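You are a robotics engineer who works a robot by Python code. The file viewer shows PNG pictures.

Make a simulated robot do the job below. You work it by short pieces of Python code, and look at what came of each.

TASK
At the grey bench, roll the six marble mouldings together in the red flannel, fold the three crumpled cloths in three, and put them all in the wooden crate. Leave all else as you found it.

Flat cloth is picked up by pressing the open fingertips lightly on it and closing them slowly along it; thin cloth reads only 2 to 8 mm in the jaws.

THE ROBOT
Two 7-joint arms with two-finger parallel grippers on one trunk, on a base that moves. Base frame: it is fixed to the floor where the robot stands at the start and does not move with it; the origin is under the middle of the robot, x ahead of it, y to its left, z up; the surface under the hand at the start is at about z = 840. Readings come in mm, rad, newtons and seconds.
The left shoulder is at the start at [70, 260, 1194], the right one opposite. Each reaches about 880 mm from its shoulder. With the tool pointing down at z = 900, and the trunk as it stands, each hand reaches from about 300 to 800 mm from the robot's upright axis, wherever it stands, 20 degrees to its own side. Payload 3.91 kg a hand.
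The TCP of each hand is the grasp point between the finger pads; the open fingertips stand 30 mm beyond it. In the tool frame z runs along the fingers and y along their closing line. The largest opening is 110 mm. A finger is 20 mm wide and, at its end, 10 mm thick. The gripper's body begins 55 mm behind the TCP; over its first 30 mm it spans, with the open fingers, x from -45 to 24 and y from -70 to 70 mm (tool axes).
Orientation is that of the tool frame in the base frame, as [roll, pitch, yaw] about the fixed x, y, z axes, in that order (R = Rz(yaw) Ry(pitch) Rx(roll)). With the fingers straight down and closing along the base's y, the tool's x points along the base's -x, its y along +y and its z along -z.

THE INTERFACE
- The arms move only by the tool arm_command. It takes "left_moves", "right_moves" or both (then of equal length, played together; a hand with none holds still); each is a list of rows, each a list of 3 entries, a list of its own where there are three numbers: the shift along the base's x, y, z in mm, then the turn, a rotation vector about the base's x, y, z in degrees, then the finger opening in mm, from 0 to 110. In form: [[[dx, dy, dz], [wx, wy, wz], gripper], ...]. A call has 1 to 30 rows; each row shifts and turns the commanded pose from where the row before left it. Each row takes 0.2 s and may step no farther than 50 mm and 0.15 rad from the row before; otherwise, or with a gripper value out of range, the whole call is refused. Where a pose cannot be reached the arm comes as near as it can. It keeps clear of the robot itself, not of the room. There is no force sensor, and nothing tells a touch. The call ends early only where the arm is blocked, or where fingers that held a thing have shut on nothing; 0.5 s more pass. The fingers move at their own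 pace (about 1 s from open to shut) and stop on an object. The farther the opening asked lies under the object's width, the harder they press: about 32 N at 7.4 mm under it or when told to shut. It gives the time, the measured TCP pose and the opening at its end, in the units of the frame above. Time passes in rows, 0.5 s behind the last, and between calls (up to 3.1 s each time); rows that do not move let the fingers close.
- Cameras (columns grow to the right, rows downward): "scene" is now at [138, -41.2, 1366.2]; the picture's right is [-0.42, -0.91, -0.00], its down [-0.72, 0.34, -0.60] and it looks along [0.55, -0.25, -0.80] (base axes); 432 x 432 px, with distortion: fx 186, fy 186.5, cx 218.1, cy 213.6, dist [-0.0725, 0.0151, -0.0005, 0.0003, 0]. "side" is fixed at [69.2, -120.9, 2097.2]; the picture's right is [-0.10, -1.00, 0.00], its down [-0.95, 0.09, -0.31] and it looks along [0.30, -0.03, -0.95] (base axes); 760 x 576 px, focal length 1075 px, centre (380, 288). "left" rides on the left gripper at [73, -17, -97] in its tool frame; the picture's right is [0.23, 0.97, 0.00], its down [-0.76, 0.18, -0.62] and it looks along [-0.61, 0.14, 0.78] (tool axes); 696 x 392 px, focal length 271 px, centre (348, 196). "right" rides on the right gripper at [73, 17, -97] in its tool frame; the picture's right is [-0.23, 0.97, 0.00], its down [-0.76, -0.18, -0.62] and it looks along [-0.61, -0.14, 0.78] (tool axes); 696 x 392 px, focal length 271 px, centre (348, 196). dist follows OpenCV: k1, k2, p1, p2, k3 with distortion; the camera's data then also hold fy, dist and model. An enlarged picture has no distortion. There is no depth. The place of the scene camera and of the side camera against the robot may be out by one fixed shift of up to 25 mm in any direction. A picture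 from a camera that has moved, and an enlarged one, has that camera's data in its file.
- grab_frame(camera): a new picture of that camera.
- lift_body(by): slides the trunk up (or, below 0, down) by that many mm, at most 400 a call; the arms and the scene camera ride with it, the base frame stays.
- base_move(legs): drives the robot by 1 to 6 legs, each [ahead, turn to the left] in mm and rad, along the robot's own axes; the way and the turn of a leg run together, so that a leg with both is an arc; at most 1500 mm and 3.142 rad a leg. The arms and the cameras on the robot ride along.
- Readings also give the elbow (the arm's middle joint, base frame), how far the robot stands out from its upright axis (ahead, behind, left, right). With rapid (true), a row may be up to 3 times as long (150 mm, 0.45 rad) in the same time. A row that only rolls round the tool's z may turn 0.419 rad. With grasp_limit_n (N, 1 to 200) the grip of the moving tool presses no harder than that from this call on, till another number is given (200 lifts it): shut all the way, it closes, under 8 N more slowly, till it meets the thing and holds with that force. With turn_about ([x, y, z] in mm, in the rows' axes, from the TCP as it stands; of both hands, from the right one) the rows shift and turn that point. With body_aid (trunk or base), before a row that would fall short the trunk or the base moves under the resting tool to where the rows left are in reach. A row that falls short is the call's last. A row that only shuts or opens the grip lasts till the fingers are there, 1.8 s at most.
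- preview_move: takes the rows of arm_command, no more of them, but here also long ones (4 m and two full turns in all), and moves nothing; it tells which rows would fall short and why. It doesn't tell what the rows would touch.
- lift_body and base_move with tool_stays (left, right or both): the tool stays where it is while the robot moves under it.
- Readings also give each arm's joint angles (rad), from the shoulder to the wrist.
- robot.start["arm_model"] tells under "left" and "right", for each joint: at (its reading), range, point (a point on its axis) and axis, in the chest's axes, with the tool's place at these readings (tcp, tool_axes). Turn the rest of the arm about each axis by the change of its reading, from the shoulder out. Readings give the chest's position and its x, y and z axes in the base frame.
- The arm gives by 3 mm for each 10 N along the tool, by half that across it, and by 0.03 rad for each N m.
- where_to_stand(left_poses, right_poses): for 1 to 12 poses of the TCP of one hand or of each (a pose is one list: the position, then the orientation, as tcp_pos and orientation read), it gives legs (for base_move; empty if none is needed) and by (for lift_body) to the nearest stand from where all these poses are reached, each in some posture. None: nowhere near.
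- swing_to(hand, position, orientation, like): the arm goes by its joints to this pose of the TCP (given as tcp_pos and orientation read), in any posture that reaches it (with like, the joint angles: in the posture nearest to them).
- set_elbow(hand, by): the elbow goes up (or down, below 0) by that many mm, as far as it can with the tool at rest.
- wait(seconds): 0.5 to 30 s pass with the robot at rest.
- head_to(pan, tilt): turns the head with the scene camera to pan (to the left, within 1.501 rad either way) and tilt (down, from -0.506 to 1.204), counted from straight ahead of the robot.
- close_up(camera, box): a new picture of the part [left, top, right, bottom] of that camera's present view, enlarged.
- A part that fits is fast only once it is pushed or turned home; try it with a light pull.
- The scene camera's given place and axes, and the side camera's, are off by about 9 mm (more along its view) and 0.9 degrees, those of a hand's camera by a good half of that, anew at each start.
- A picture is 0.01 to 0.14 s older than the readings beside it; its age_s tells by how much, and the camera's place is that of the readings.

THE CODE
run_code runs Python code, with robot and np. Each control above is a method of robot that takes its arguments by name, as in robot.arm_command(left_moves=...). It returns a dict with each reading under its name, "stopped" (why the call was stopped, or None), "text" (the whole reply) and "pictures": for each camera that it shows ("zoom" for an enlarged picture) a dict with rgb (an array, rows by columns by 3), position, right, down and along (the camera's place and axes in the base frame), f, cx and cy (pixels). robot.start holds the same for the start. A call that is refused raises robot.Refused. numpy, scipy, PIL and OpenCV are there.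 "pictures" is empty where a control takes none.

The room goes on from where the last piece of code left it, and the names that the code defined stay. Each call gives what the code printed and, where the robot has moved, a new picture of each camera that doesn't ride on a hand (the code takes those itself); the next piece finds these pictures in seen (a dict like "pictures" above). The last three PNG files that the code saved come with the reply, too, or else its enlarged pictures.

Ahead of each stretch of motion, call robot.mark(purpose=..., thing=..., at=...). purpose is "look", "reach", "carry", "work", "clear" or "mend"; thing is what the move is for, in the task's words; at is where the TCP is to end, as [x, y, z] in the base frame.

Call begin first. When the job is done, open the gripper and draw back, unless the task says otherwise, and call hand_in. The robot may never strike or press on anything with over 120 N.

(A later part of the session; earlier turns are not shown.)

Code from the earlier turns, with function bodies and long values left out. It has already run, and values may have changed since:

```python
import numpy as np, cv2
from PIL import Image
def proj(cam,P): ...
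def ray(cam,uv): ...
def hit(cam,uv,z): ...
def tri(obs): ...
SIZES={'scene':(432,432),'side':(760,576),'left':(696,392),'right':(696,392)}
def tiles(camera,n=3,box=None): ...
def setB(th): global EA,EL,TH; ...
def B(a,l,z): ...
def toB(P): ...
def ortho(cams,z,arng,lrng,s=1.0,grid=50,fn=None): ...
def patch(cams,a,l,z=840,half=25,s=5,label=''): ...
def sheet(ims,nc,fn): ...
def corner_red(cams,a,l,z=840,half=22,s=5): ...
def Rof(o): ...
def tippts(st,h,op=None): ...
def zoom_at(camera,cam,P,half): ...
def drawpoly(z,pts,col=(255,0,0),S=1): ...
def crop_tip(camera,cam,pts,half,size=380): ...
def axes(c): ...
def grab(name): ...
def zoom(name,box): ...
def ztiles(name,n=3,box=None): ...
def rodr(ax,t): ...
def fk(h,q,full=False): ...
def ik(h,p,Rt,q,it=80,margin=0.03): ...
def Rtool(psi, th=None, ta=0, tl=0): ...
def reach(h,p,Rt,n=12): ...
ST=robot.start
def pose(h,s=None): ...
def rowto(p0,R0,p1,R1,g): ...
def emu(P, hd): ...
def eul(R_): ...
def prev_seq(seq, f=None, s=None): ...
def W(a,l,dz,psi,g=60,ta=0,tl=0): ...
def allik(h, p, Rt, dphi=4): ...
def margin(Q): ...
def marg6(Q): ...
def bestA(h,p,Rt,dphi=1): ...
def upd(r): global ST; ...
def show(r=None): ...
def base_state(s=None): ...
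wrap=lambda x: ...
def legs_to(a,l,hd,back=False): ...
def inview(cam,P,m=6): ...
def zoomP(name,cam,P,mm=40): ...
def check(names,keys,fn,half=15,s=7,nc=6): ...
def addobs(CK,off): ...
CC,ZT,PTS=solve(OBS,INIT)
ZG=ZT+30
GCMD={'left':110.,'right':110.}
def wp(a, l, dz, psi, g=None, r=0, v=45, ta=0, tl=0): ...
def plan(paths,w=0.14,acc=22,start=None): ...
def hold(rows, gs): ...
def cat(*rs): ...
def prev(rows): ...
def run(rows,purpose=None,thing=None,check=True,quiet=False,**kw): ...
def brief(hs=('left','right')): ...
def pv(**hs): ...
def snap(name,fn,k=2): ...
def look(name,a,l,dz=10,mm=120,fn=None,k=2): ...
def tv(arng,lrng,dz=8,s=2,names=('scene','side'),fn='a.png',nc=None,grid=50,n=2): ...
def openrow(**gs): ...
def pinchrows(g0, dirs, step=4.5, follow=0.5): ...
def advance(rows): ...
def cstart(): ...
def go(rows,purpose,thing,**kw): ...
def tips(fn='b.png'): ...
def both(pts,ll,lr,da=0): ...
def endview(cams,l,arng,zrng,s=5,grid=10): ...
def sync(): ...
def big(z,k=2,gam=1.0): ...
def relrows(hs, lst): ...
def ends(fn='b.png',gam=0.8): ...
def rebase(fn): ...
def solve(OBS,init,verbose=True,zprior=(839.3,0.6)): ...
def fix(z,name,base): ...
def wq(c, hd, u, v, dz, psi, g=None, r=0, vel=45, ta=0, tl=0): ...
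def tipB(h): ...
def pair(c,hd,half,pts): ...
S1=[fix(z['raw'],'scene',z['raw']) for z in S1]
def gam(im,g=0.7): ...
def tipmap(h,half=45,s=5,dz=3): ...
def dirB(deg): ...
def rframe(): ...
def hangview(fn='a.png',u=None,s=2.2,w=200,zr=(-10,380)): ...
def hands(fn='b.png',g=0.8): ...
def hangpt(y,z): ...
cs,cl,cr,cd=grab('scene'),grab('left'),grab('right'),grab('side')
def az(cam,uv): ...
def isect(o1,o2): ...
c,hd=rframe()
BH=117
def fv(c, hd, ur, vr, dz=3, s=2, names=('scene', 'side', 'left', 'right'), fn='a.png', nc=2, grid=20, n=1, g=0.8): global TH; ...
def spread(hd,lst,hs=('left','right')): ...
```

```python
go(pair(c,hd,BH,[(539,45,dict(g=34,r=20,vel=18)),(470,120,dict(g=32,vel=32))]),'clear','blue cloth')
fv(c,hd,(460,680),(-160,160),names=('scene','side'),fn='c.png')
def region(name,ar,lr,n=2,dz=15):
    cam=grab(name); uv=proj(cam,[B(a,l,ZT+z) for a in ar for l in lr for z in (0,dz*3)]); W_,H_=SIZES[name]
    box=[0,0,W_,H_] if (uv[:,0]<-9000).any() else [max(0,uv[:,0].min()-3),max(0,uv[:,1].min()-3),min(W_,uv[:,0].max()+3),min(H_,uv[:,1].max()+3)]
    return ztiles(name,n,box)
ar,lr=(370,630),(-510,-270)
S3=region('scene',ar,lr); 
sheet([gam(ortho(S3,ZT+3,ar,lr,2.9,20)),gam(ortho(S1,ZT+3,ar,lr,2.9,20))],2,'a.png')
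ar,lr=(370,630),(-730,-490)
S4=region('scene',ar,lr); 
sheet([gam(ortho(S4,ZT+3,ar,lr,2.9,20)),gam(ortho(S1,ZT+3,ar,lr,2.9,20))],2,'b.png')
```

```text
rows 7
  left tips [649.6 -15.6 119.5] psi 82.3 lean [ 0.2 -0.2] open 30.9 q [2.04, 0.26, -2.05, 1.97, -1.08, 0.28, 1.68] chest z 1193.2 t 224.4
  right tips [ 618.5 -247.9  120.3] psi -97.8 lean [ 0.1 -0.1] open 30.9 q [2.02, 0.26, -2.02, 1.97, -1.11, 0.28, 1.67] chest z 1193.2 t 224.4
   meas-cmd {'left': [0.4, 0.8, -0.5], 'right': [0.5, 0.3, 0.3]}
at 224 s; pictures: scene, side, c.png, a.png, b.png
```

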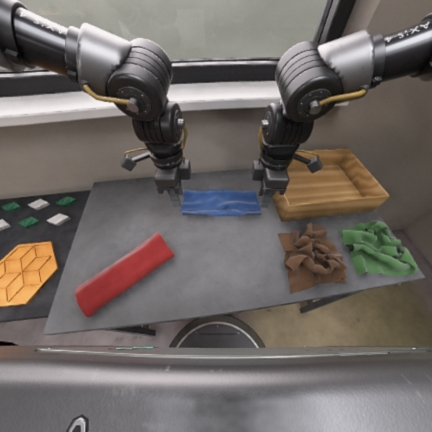

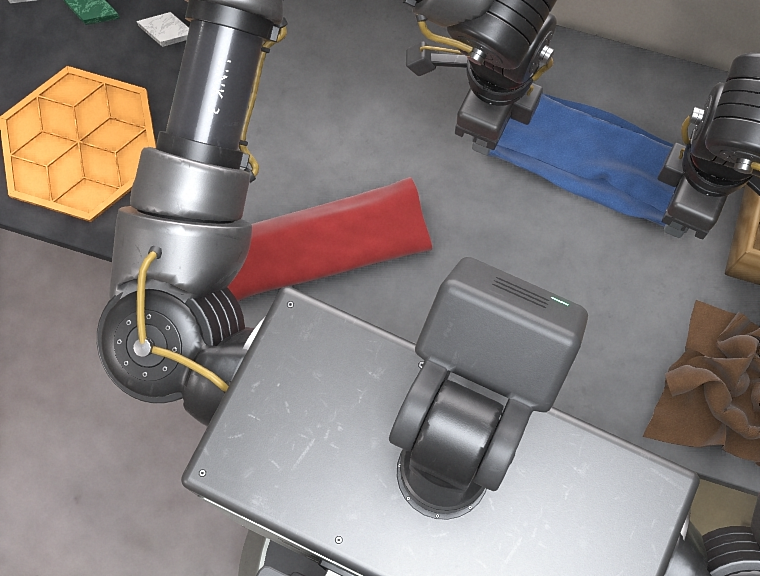

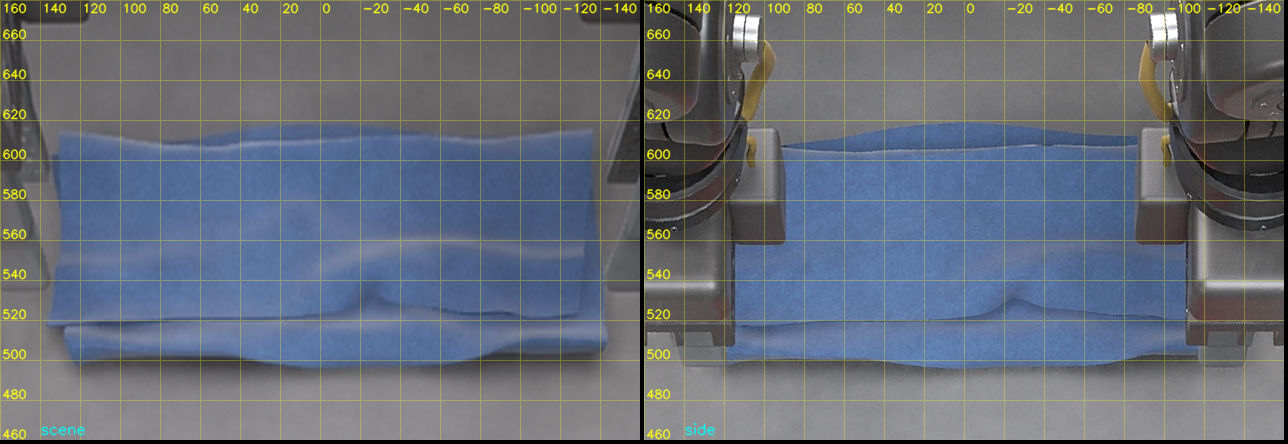

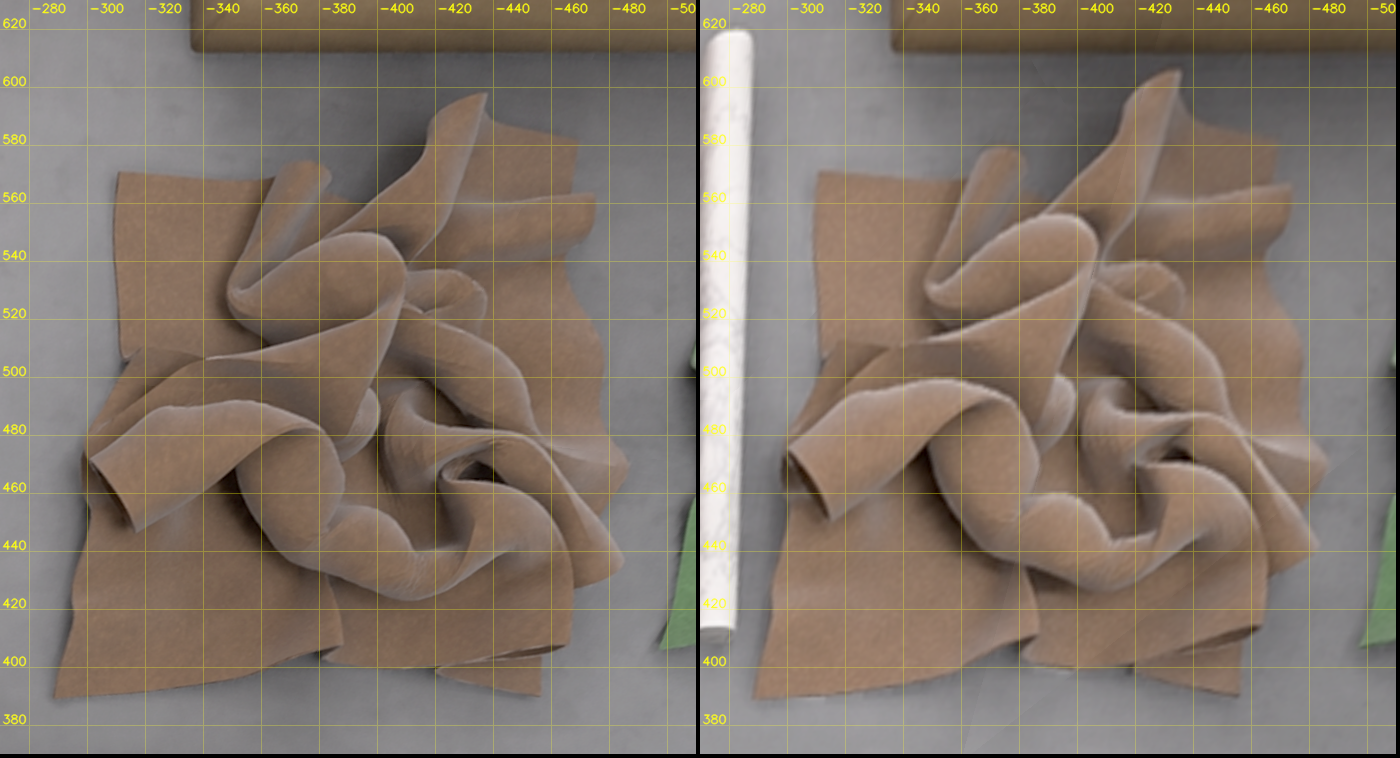

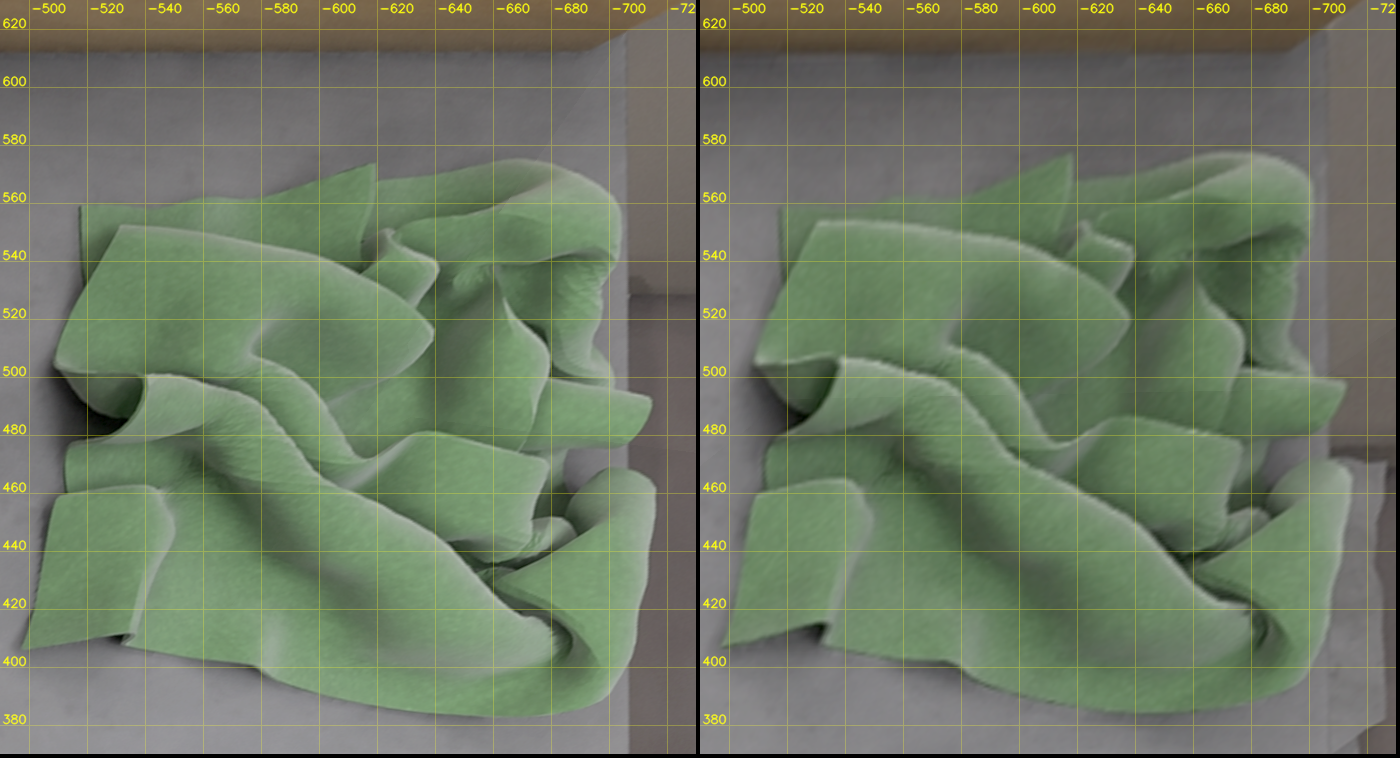

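```python
print('rock',np.round(toB(hit(cl,[(128,125),(138,150),(141,170),(120,200)],0))[:,:2]).tolist())
print('pot',np.round(toB(hit(cl,[(150,186),(170,192),(186,200)],0))[:,:2]).tolist())
cl2=grab('left'); cr2=grab('right'); sheet([gam(cl2['rgb'],0.7),cr2['rgb']],2,'b.png')
print(toB(cl2['position']),toB(cr2['position']))
print(legs_to(40,-320,0,back=True))
```

```text
rock [[-388.0, -621.0], [-394.0, -766.0], [-428.0, -899.0], [-646.0, -1143.0]]
pot [[-418.0, -1013.0], [-312.0, -1049.0], [-232.0, -1106.0]]
[ 639.21691344   61.10222726 1093.90905856] [ 580.46715935 -318.45738445 1090.22253195]
[[0.0, 1.2322346184257338], [-281.52222551169524, 0.0], [0.0, -1.0989107730602496]]
at 224 s; pictures: b.png
```

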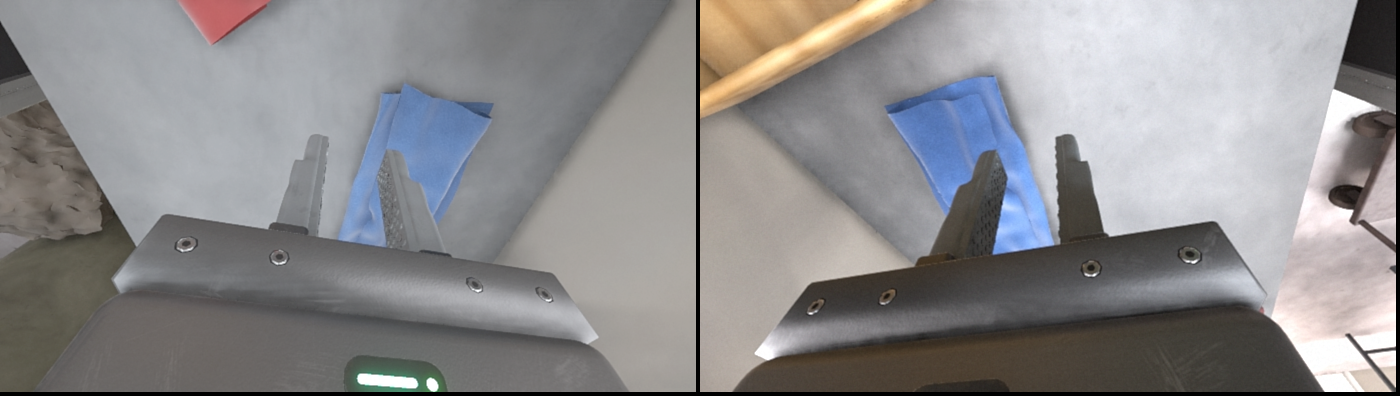

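```python
robot.mark(purpose='reach',thing='brown cloth',at=B(510,-203,ZG+120).tolist())
rebase(lambda:robot.base_move(legs=legs_to(40,-320,0,back=True)))
ar,lr=(370,630),(-510,-270)
S3=region('scene',ar,lr); R3=region('right',ar,lr); L3=region('left',ar,lr)
sheet([gam(ortho(S3,ZT+3,ar,lr,2.9,20)),gam(ortho(R3,ZT+3,ar,lr,2.9,20),1)],2,'a.png')
look('scene',470,-390,20,140,'b.png'); look('scene',470,-600,20,140,'c.png')
```

```text
base at [  41.7 -319.3 1193.2] heading 0.3 stopped None
  left tips [ 511.3 -199.5  119.4] psi 90.2 lean [0.1 0.2] open 30.9 q [2.04, 0.25, -2.05, 1.97, -1.08, 0.28, 1.68] chest z 1193.2 t 232.4
  right tips [ 512.5 -433.5  120.1] psi -89.8 lean [-0.1 -0.1] open 30.9 q [2.02, 0.26, -2.01, 1.96, -1.12, 0.28, 1.67] chest z 1193.2 t 232.4
at 232 s; pictures: scene, side, a.png, b.png, c.png
```

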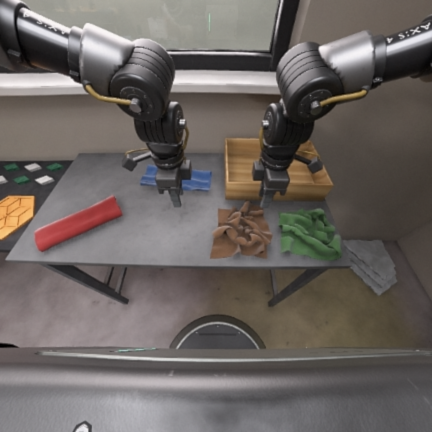

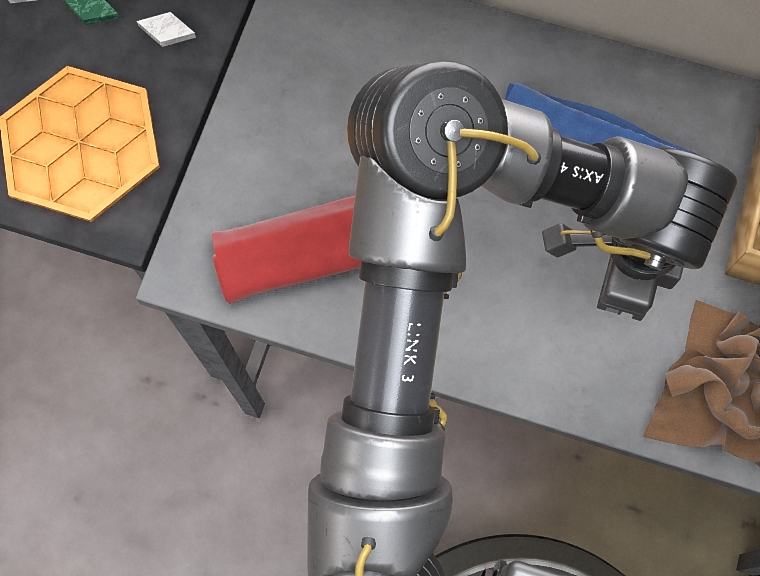

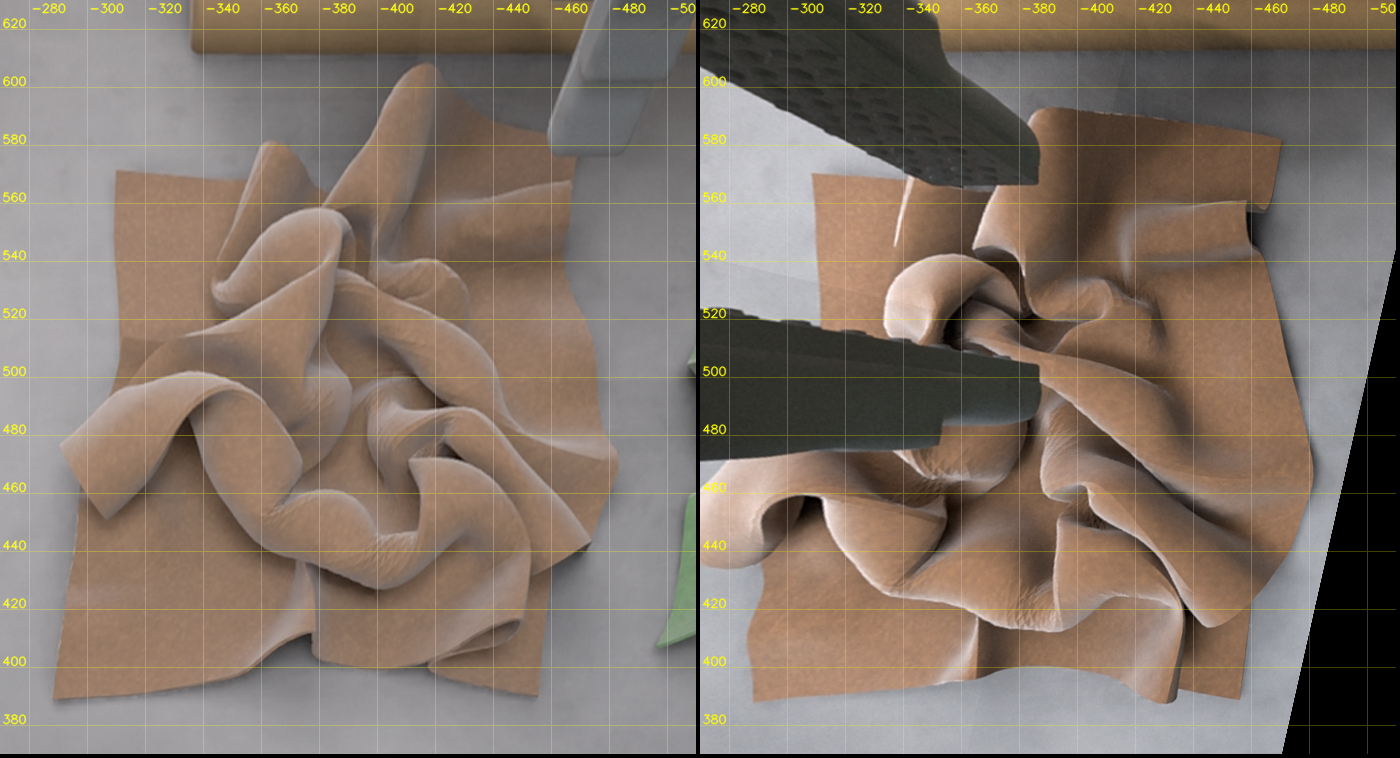

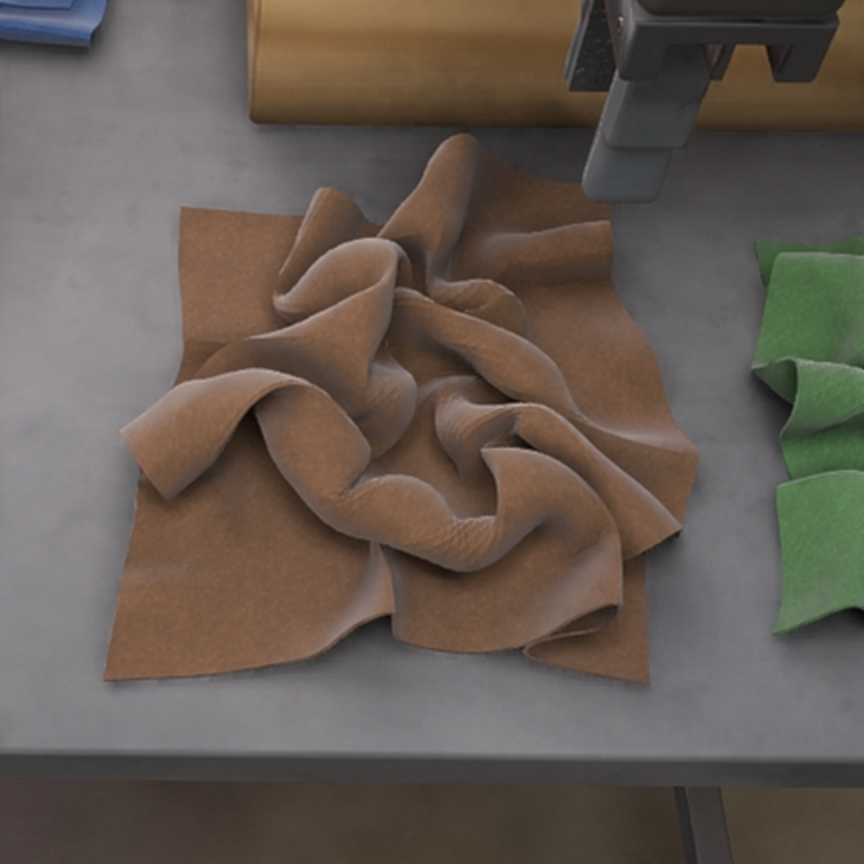

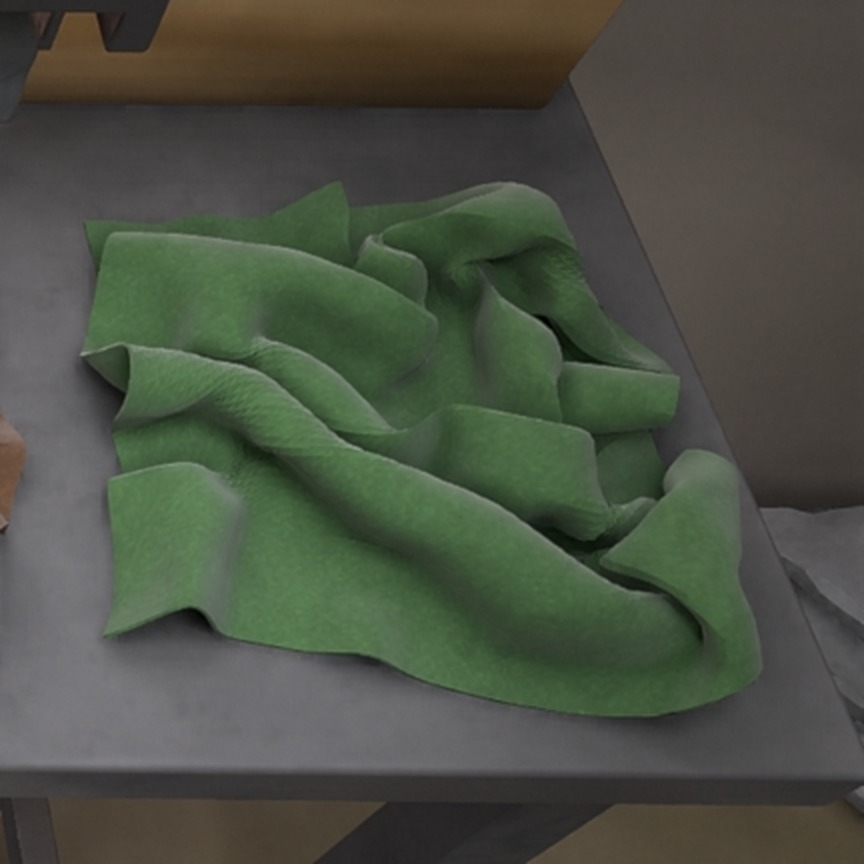

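```python
sync(); GCMD.update(left=32,right=32)
P={'left':[wp(413.8,-303.9,45,83,32,r=20,v=32),wp(413.8,-303.9,14,83,32,r=3,v=14),wp(413.8,-303.9,-0.2,83,32,v=7)],
   'right':[wp(430,-478,95,-90,32,r=20),wp(422,-480,88,-90,32,r=3),wp(420,-480,85,-90,32)]}
go(P,'reach','near left corner of the brown cloth')
sheet([tipmap('left')],1,'a.png')
go(pinchrows(32,{'left':dirB(-7)}),'reach','near left corner of the brown cloth',check=False)
if ST['left_opening']>1:
    go({'left':[wp(428,-298,10,84,r=6,v=10),wp(430,-222,14,90,v=16)]},'work','open out the brown cloth')
fv((0,0),0,(360,620),(-520,-190),names=('scene','right'),fn='b.png',s=2.1,n=2)
```

```text
rows 11
  left tips [ 413.7 -304.5    2.8] psi 83.0 lean [0.3 0.1] open 30.9 q [1.78, -0.08, -2.05, 2.03, -1.03, -0.02, 1.92] chest z 1193.5 t 234.9
  right tips [ 419.1 -480.2   85.1] psi -89.7 lean [-0.  -0.1] open 30.9 q [1.98, 0.37, -2.03, 2.37, -1.1, 0.06, 1.92] chest z 1193.5 t 234.9
   meas-cmd {'left': [-0.3, -0.7, 3.0], 'right': [-0.9, -0.2, 0.1]}
rows 8
  left tips [ 426.1 -306.8    2.8] psi 83.0 lean [-0.1  0.1] open 2.4 q [1.78, -0.07, -2.06, 1.98, -1.03, 0.01, 1.87] chest z 1193.3 t 236.6
   meas-cmd {'left': [-1.5, -1.2, 3.0]}
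rows 7
  left tips [ 429.8 -222.7   14.3] psi 89.9 lean [-0.1  0. ] open 2.4 q [1.82, 0.14, -2.1, 2.16, -1.03, -0.05, 1.93] chest z 1192.2 t 238.6
   meas-cmd {'left': [-0.2, -0.7, 0.3]}
at 239 s; pictures: scene, side, a.png, b.png
```

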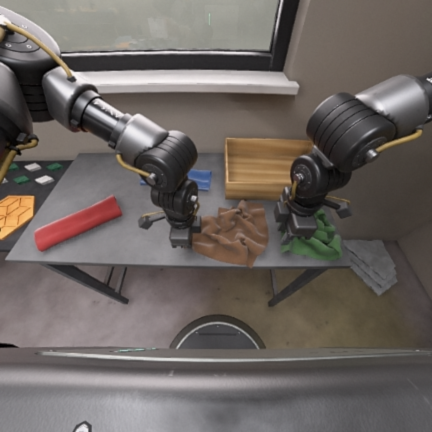

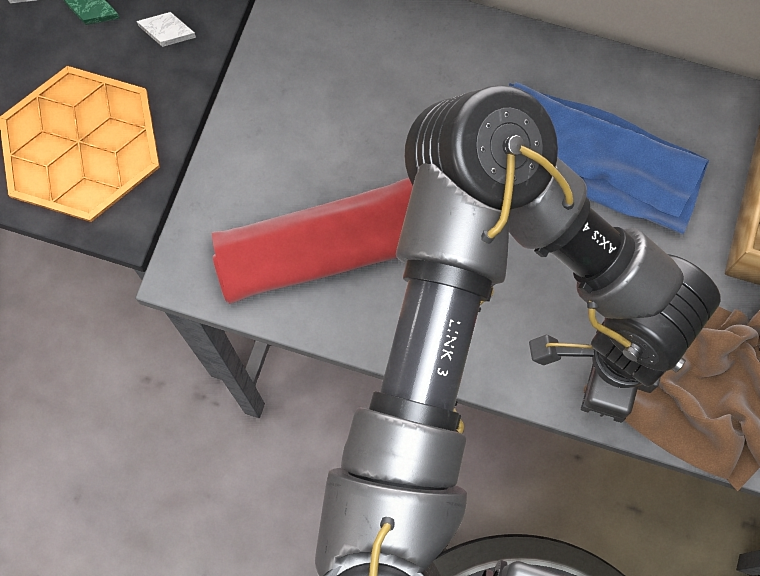

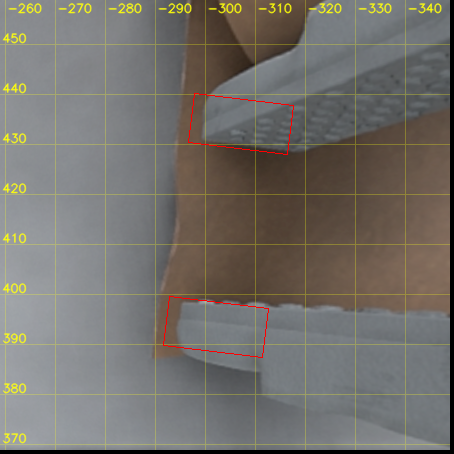

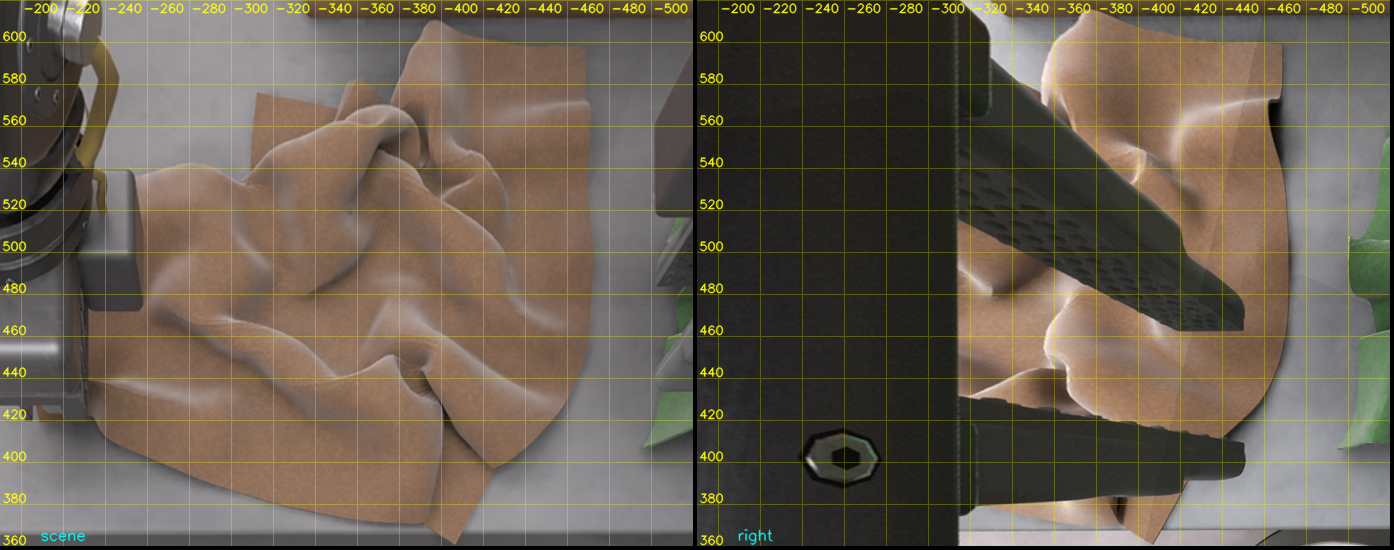

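```python
look('scene',400,-400,10,70,'a.png')
z=look('right',400,-410,10,80); Image.fromarray(big(z,2,1.1)).save('b.png')
Image.fromarray(big(grab('left'),2,0.7)).save('c.png')
```

```text
at 239 s; pictures: a.png, b.png, c.png
```

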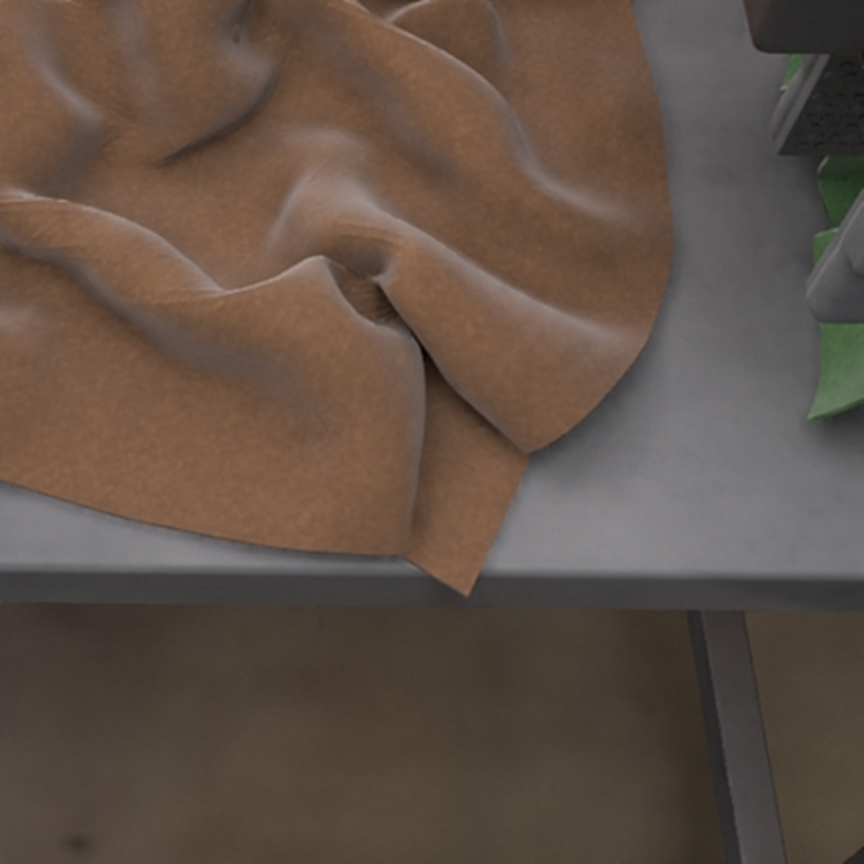

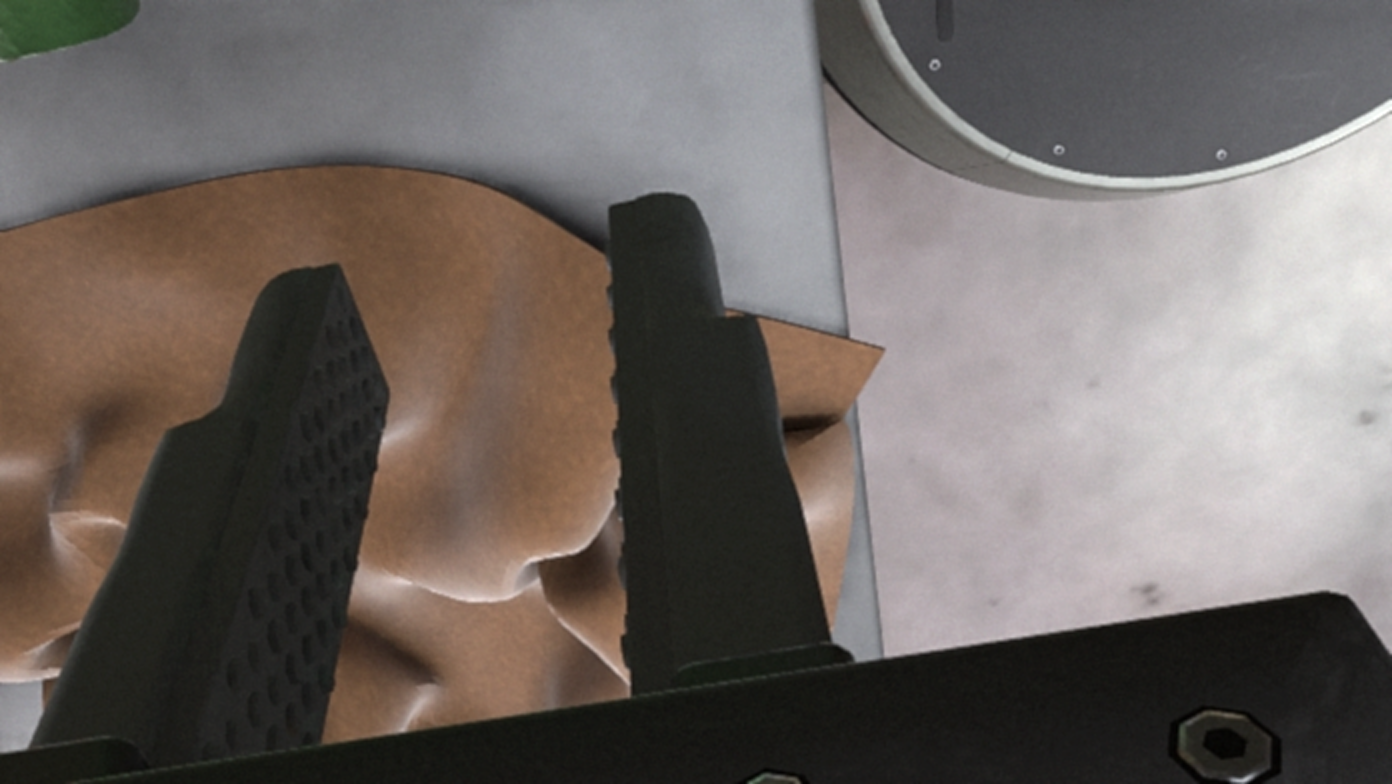

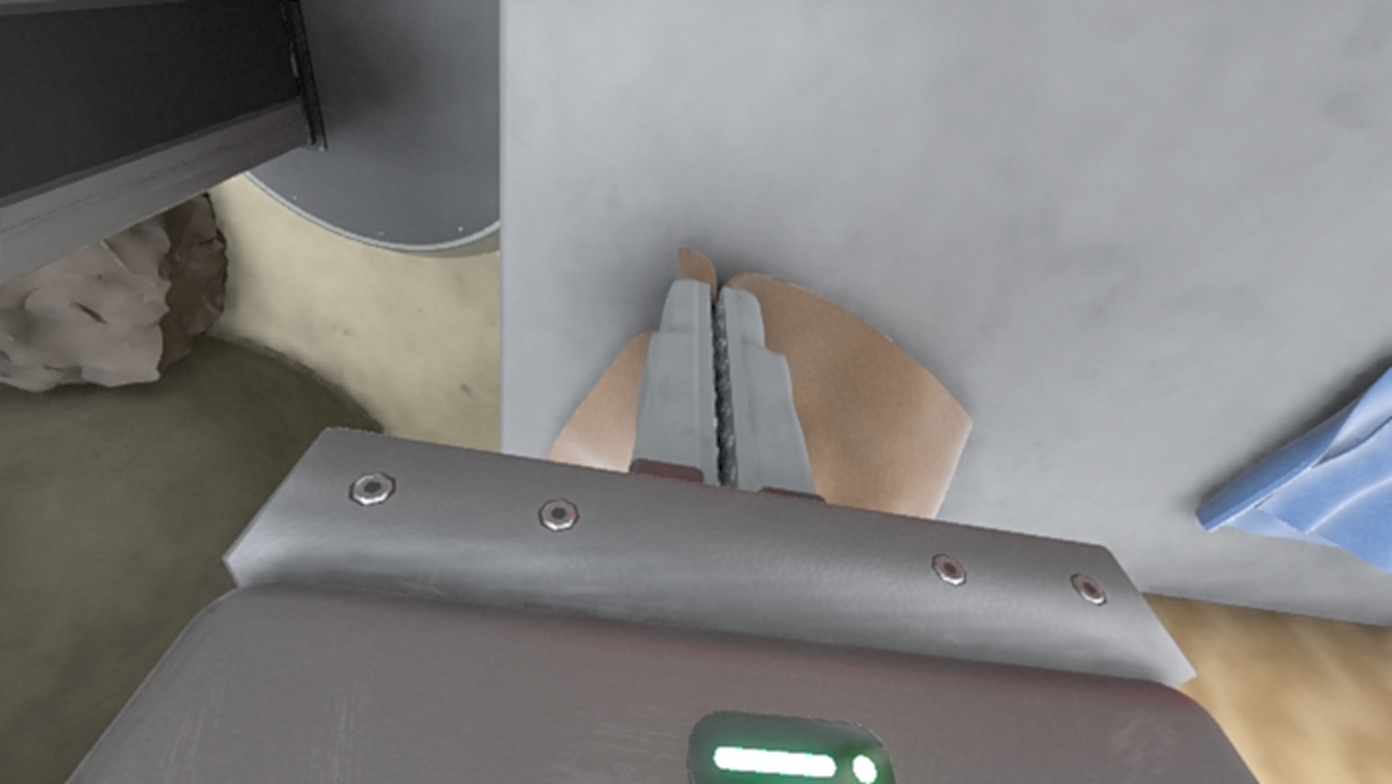

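```python
go({'right':[wp(380,-413,35,-118,0,r=15,v=25),wp(380,-413,12,-118,0,r=3,v=12),wp(380,-413,0.8,-118,0,v=6)]},'reach','near right corner of the brown cloth')
sheet([tipmap('right')],1,'a.png')
go({'left':[wp(436,-180,22,90,v=12)]},'work','open out the brown cloth')
fv((0,0),0,(340,620),(-500,-150),names=('scene','right'),fn='b.png',s=2,n=2)
Image.fromarray(big(grab('right'),2,1.0)).save('c.png')
```

```text
rows 9
  right tips [ 380.2 -413.2    3.2] psi -117.9 lean [ 0.  -0.1] open 0.0 q [1.76, 0.09, -2.08, 2.3, -1.08, -0.17, 2.61] chest z 1194.3 t 240.7
   meas-cmd {'right': [0.2, -0.1, 2.4]}
rows 4
  left tips [ 435.5 -181.2   22.7] psi 89.9 lean [-0.1  0. ] open 2.4 q [1.86, 0.26, -2.14, 2.22, -1.01, -0.05, 1.85] chest z 1192.1 t 242.0
   meas-cmd {'left': [-0.4, -1.2, 0.7]}
at 242 s; pictures: scene, side, a.png, b.png, c.png
```

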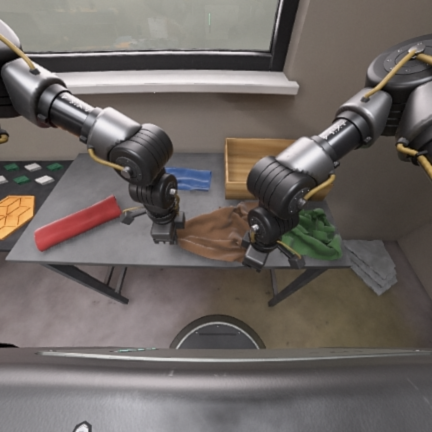

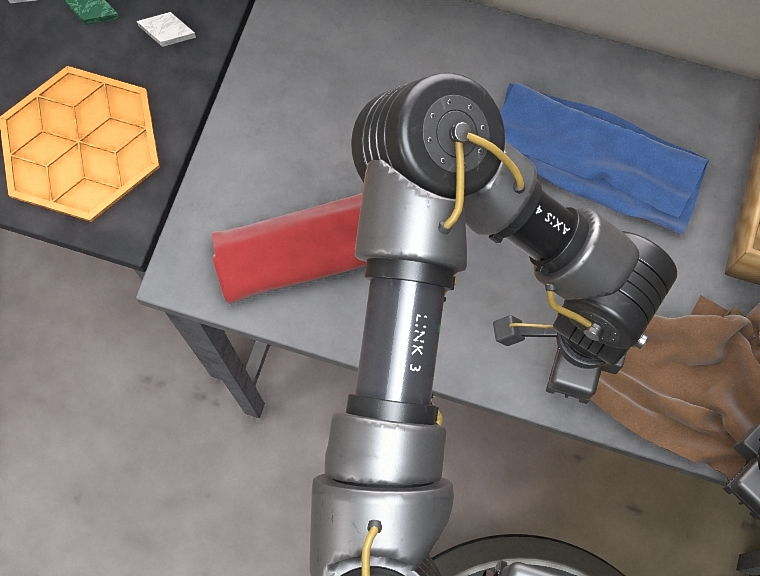

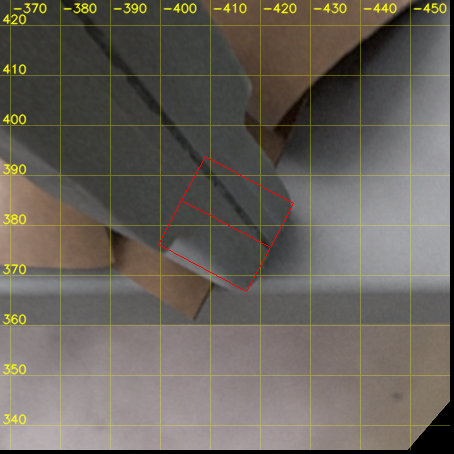

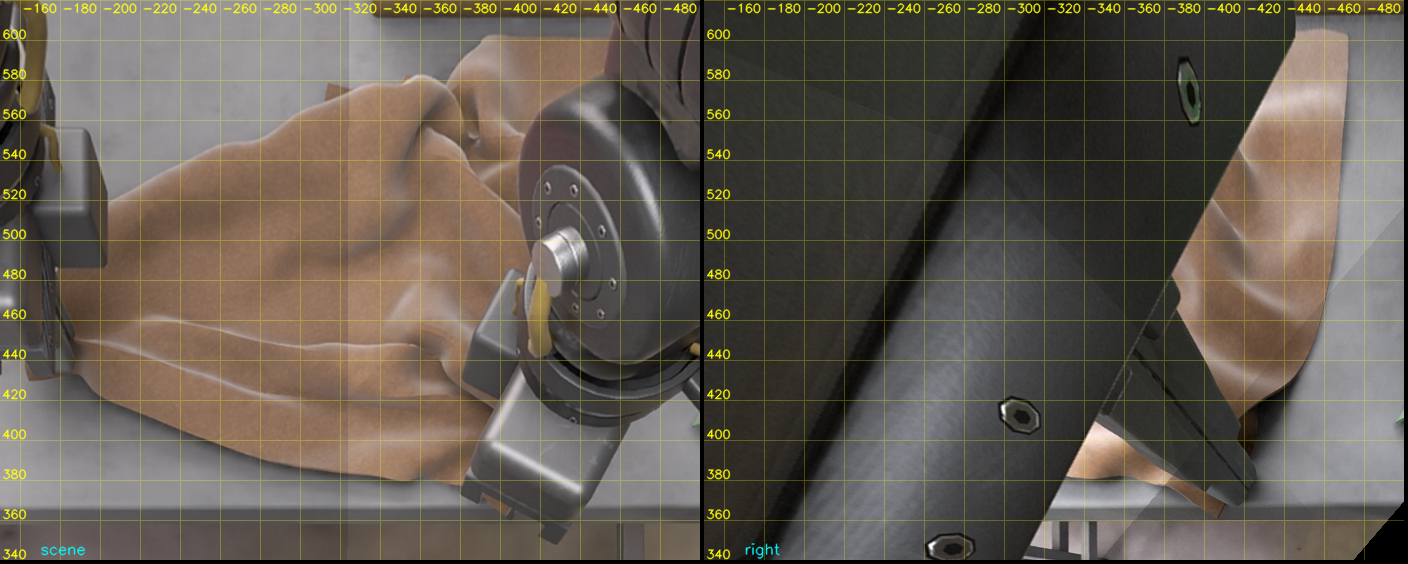

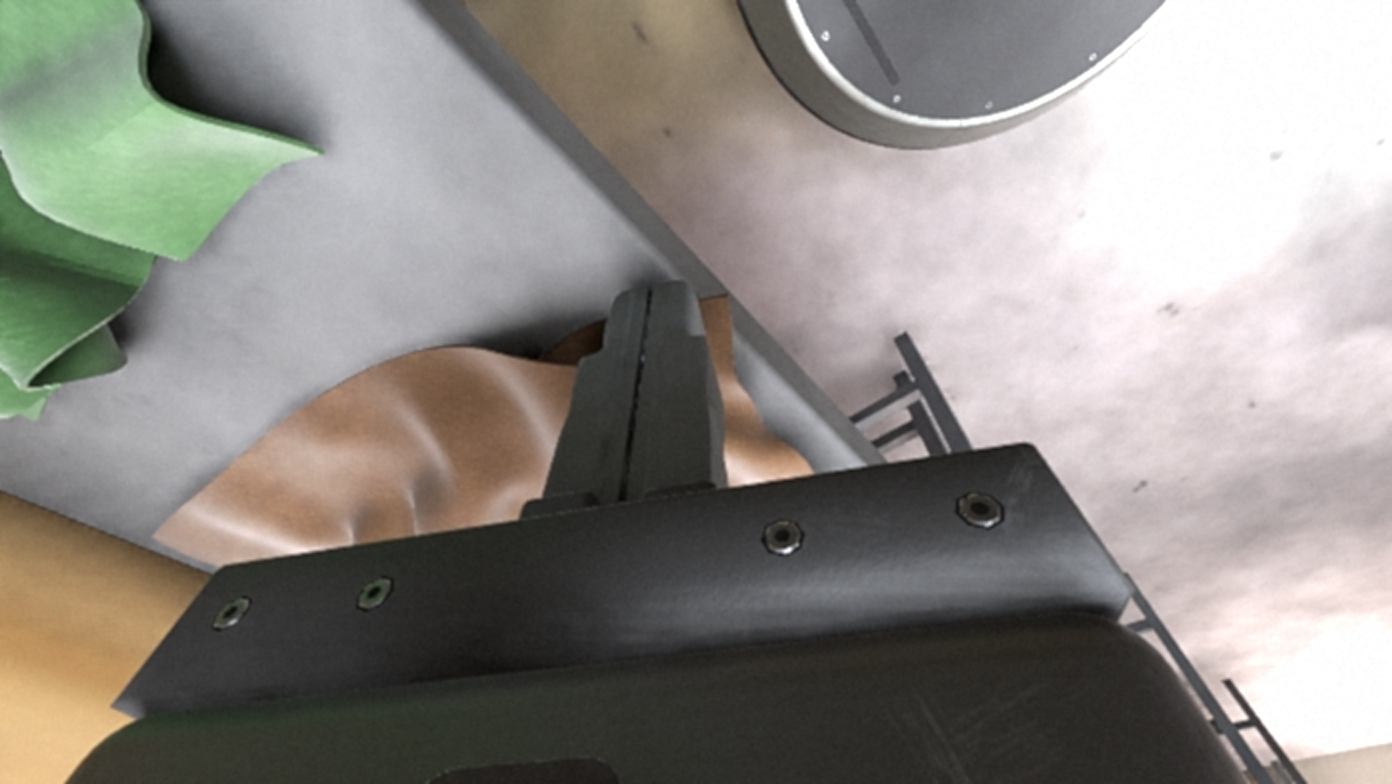

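```python
import inspect
brief()
```

```text
  left tips [ 435.5 -181.2   22.7] psi 89.9 lean [-0.1  0. ] open 2.4 q [1.86, 0.26, -2.14, 2.22, -1.01, -0.05, 1.85] chest z 1192.1 t 242.0
  right tips [ 380.3 -413.1    3.2] psi -117.9 lean [ 0.  -0.1] open 0.0 q [1.77, 0.09, -2.08, 2.31, -1.08, -0.16, 2.62] chest z 1192.1 t 242.0
at 242 s; pictures: none, as the robot has not moved
```

```python
fv((0,0),0,(330,760),(-500,-100),names=('scene','side'),s=1.8,n=2)
tips('b.png')
Image.fromarray(tipmap('right',half=60,s=6)).save('c.png')
```

```text
at 242 s; pictures: a.png, b.png, c.png
```

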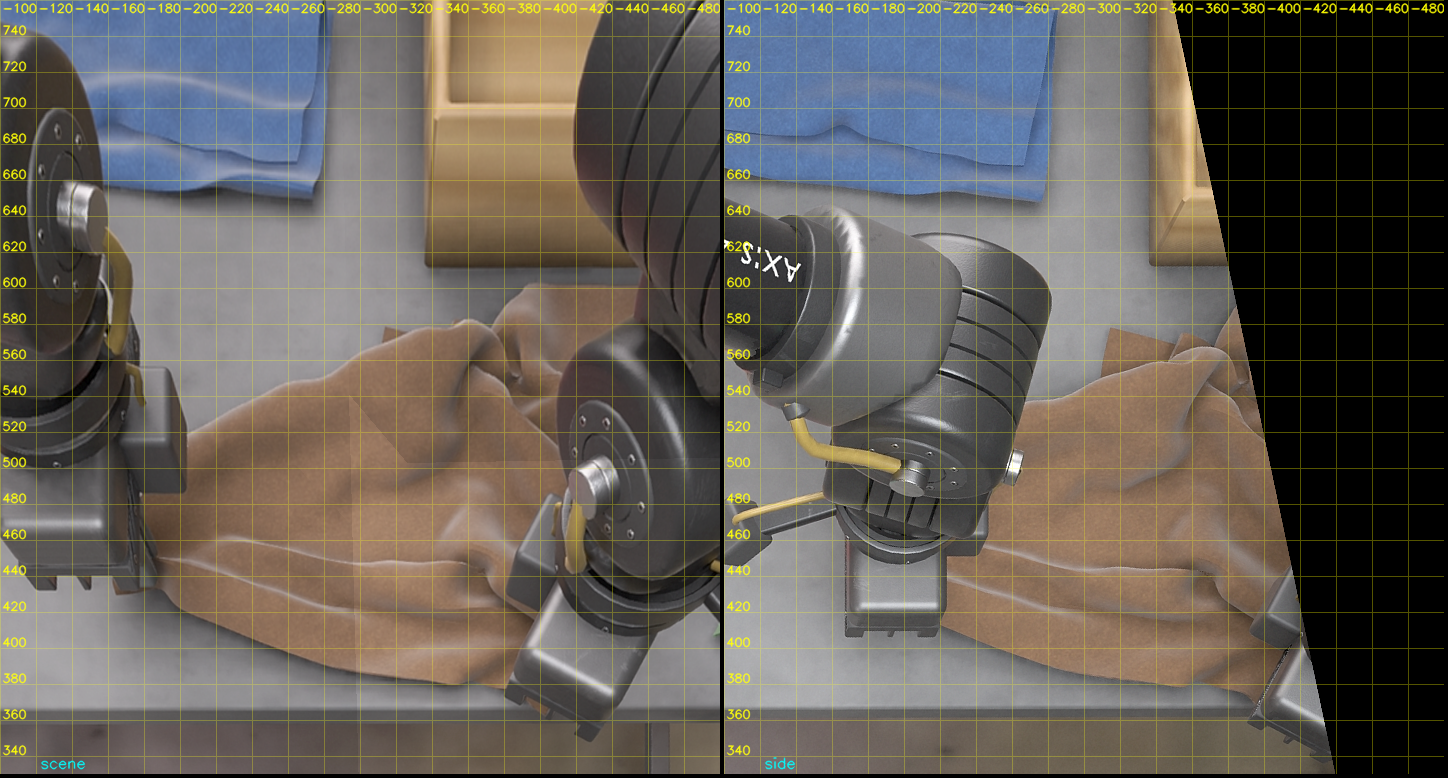

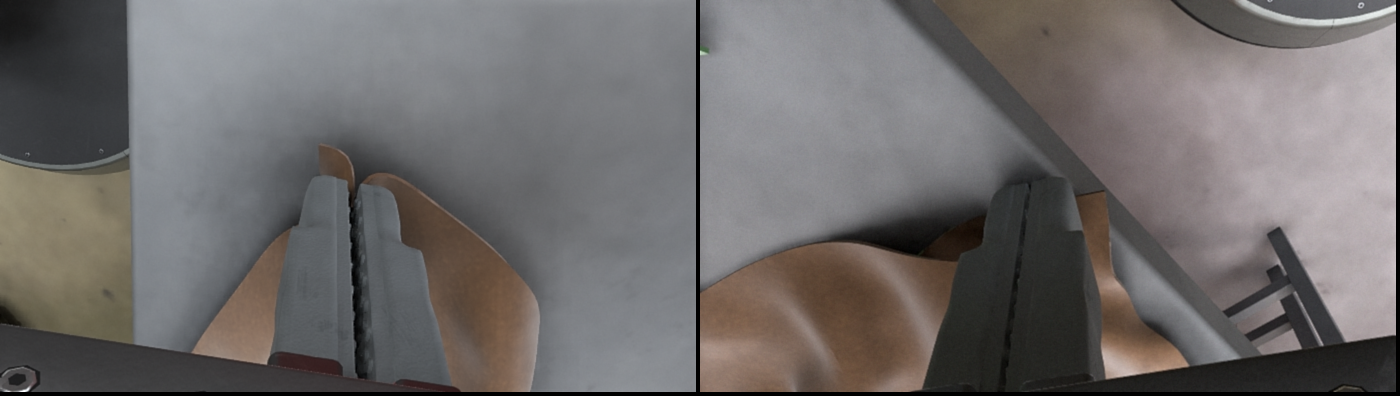

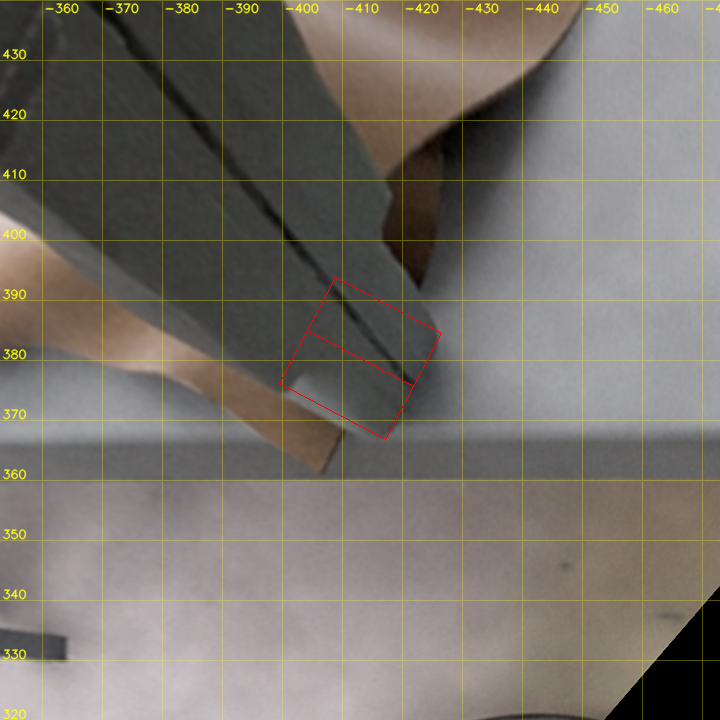

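```python
c0=np.array([361,-406.]); es=np.array([np.cos(np.radians(-28)),np.sin(np.radians(-28))]); et=np.array([-es[1],es[0]])
p1=c0+es*16+et*9; p2=c0+es*28+et*9
print(p1,p2,GCMD)
rows=plan({'right':[wp(380,-413,6.0,-118,g=0,r=2,v=8),wp(p1[0],p1[1],6.0,-118,g=6,r=3,v=8),wp(p2[0],p2[1],5.5,-118,g=30,v=5)]},start=cstart())
print(len(rows['right']))
go(rows,'reach','brown cloth')
brief()
tips('b.png'); Image.fromarray(tipmap('right',half=60,s=6)).save('c.png')
```

```text
[ 379.35240555 -405.56501667] [ 389.94777667 -411.19867542] {'left': 0.0, 'right': 0.0}
4
rows 4
  right tips [ 389.4 -411.3    5.9] psi -117.9 lean [-0.  -0.2] open 30.3 q [1.78, 0.1, -2.07, 2.28, -1.08, -0.14, 2.58] chest z 1192.1 t 243.4
   meas-cmd {'right': [-0.6, -0.0, 0.4]}
  left tips [ 436.4 -180.7   22.6] psi 89.9 lean [-0.1  0. ] open 2.4 q [1.86, 0.26, -2.14, 2.21, -1.01, -0.05, 1.85] chest z 1192.1 t 243.4
  right tips [ 389.4 -411.3    5.9] psi -117.9 lean [-0.  -0.2] open 30.3 q [1.78, 0.1, -2.07, 2.28, -1.08, -0.14, 2.58] chest z 1192.1 t 243.4
at 243 s; pictures: scene, side, b.png, c.png
```

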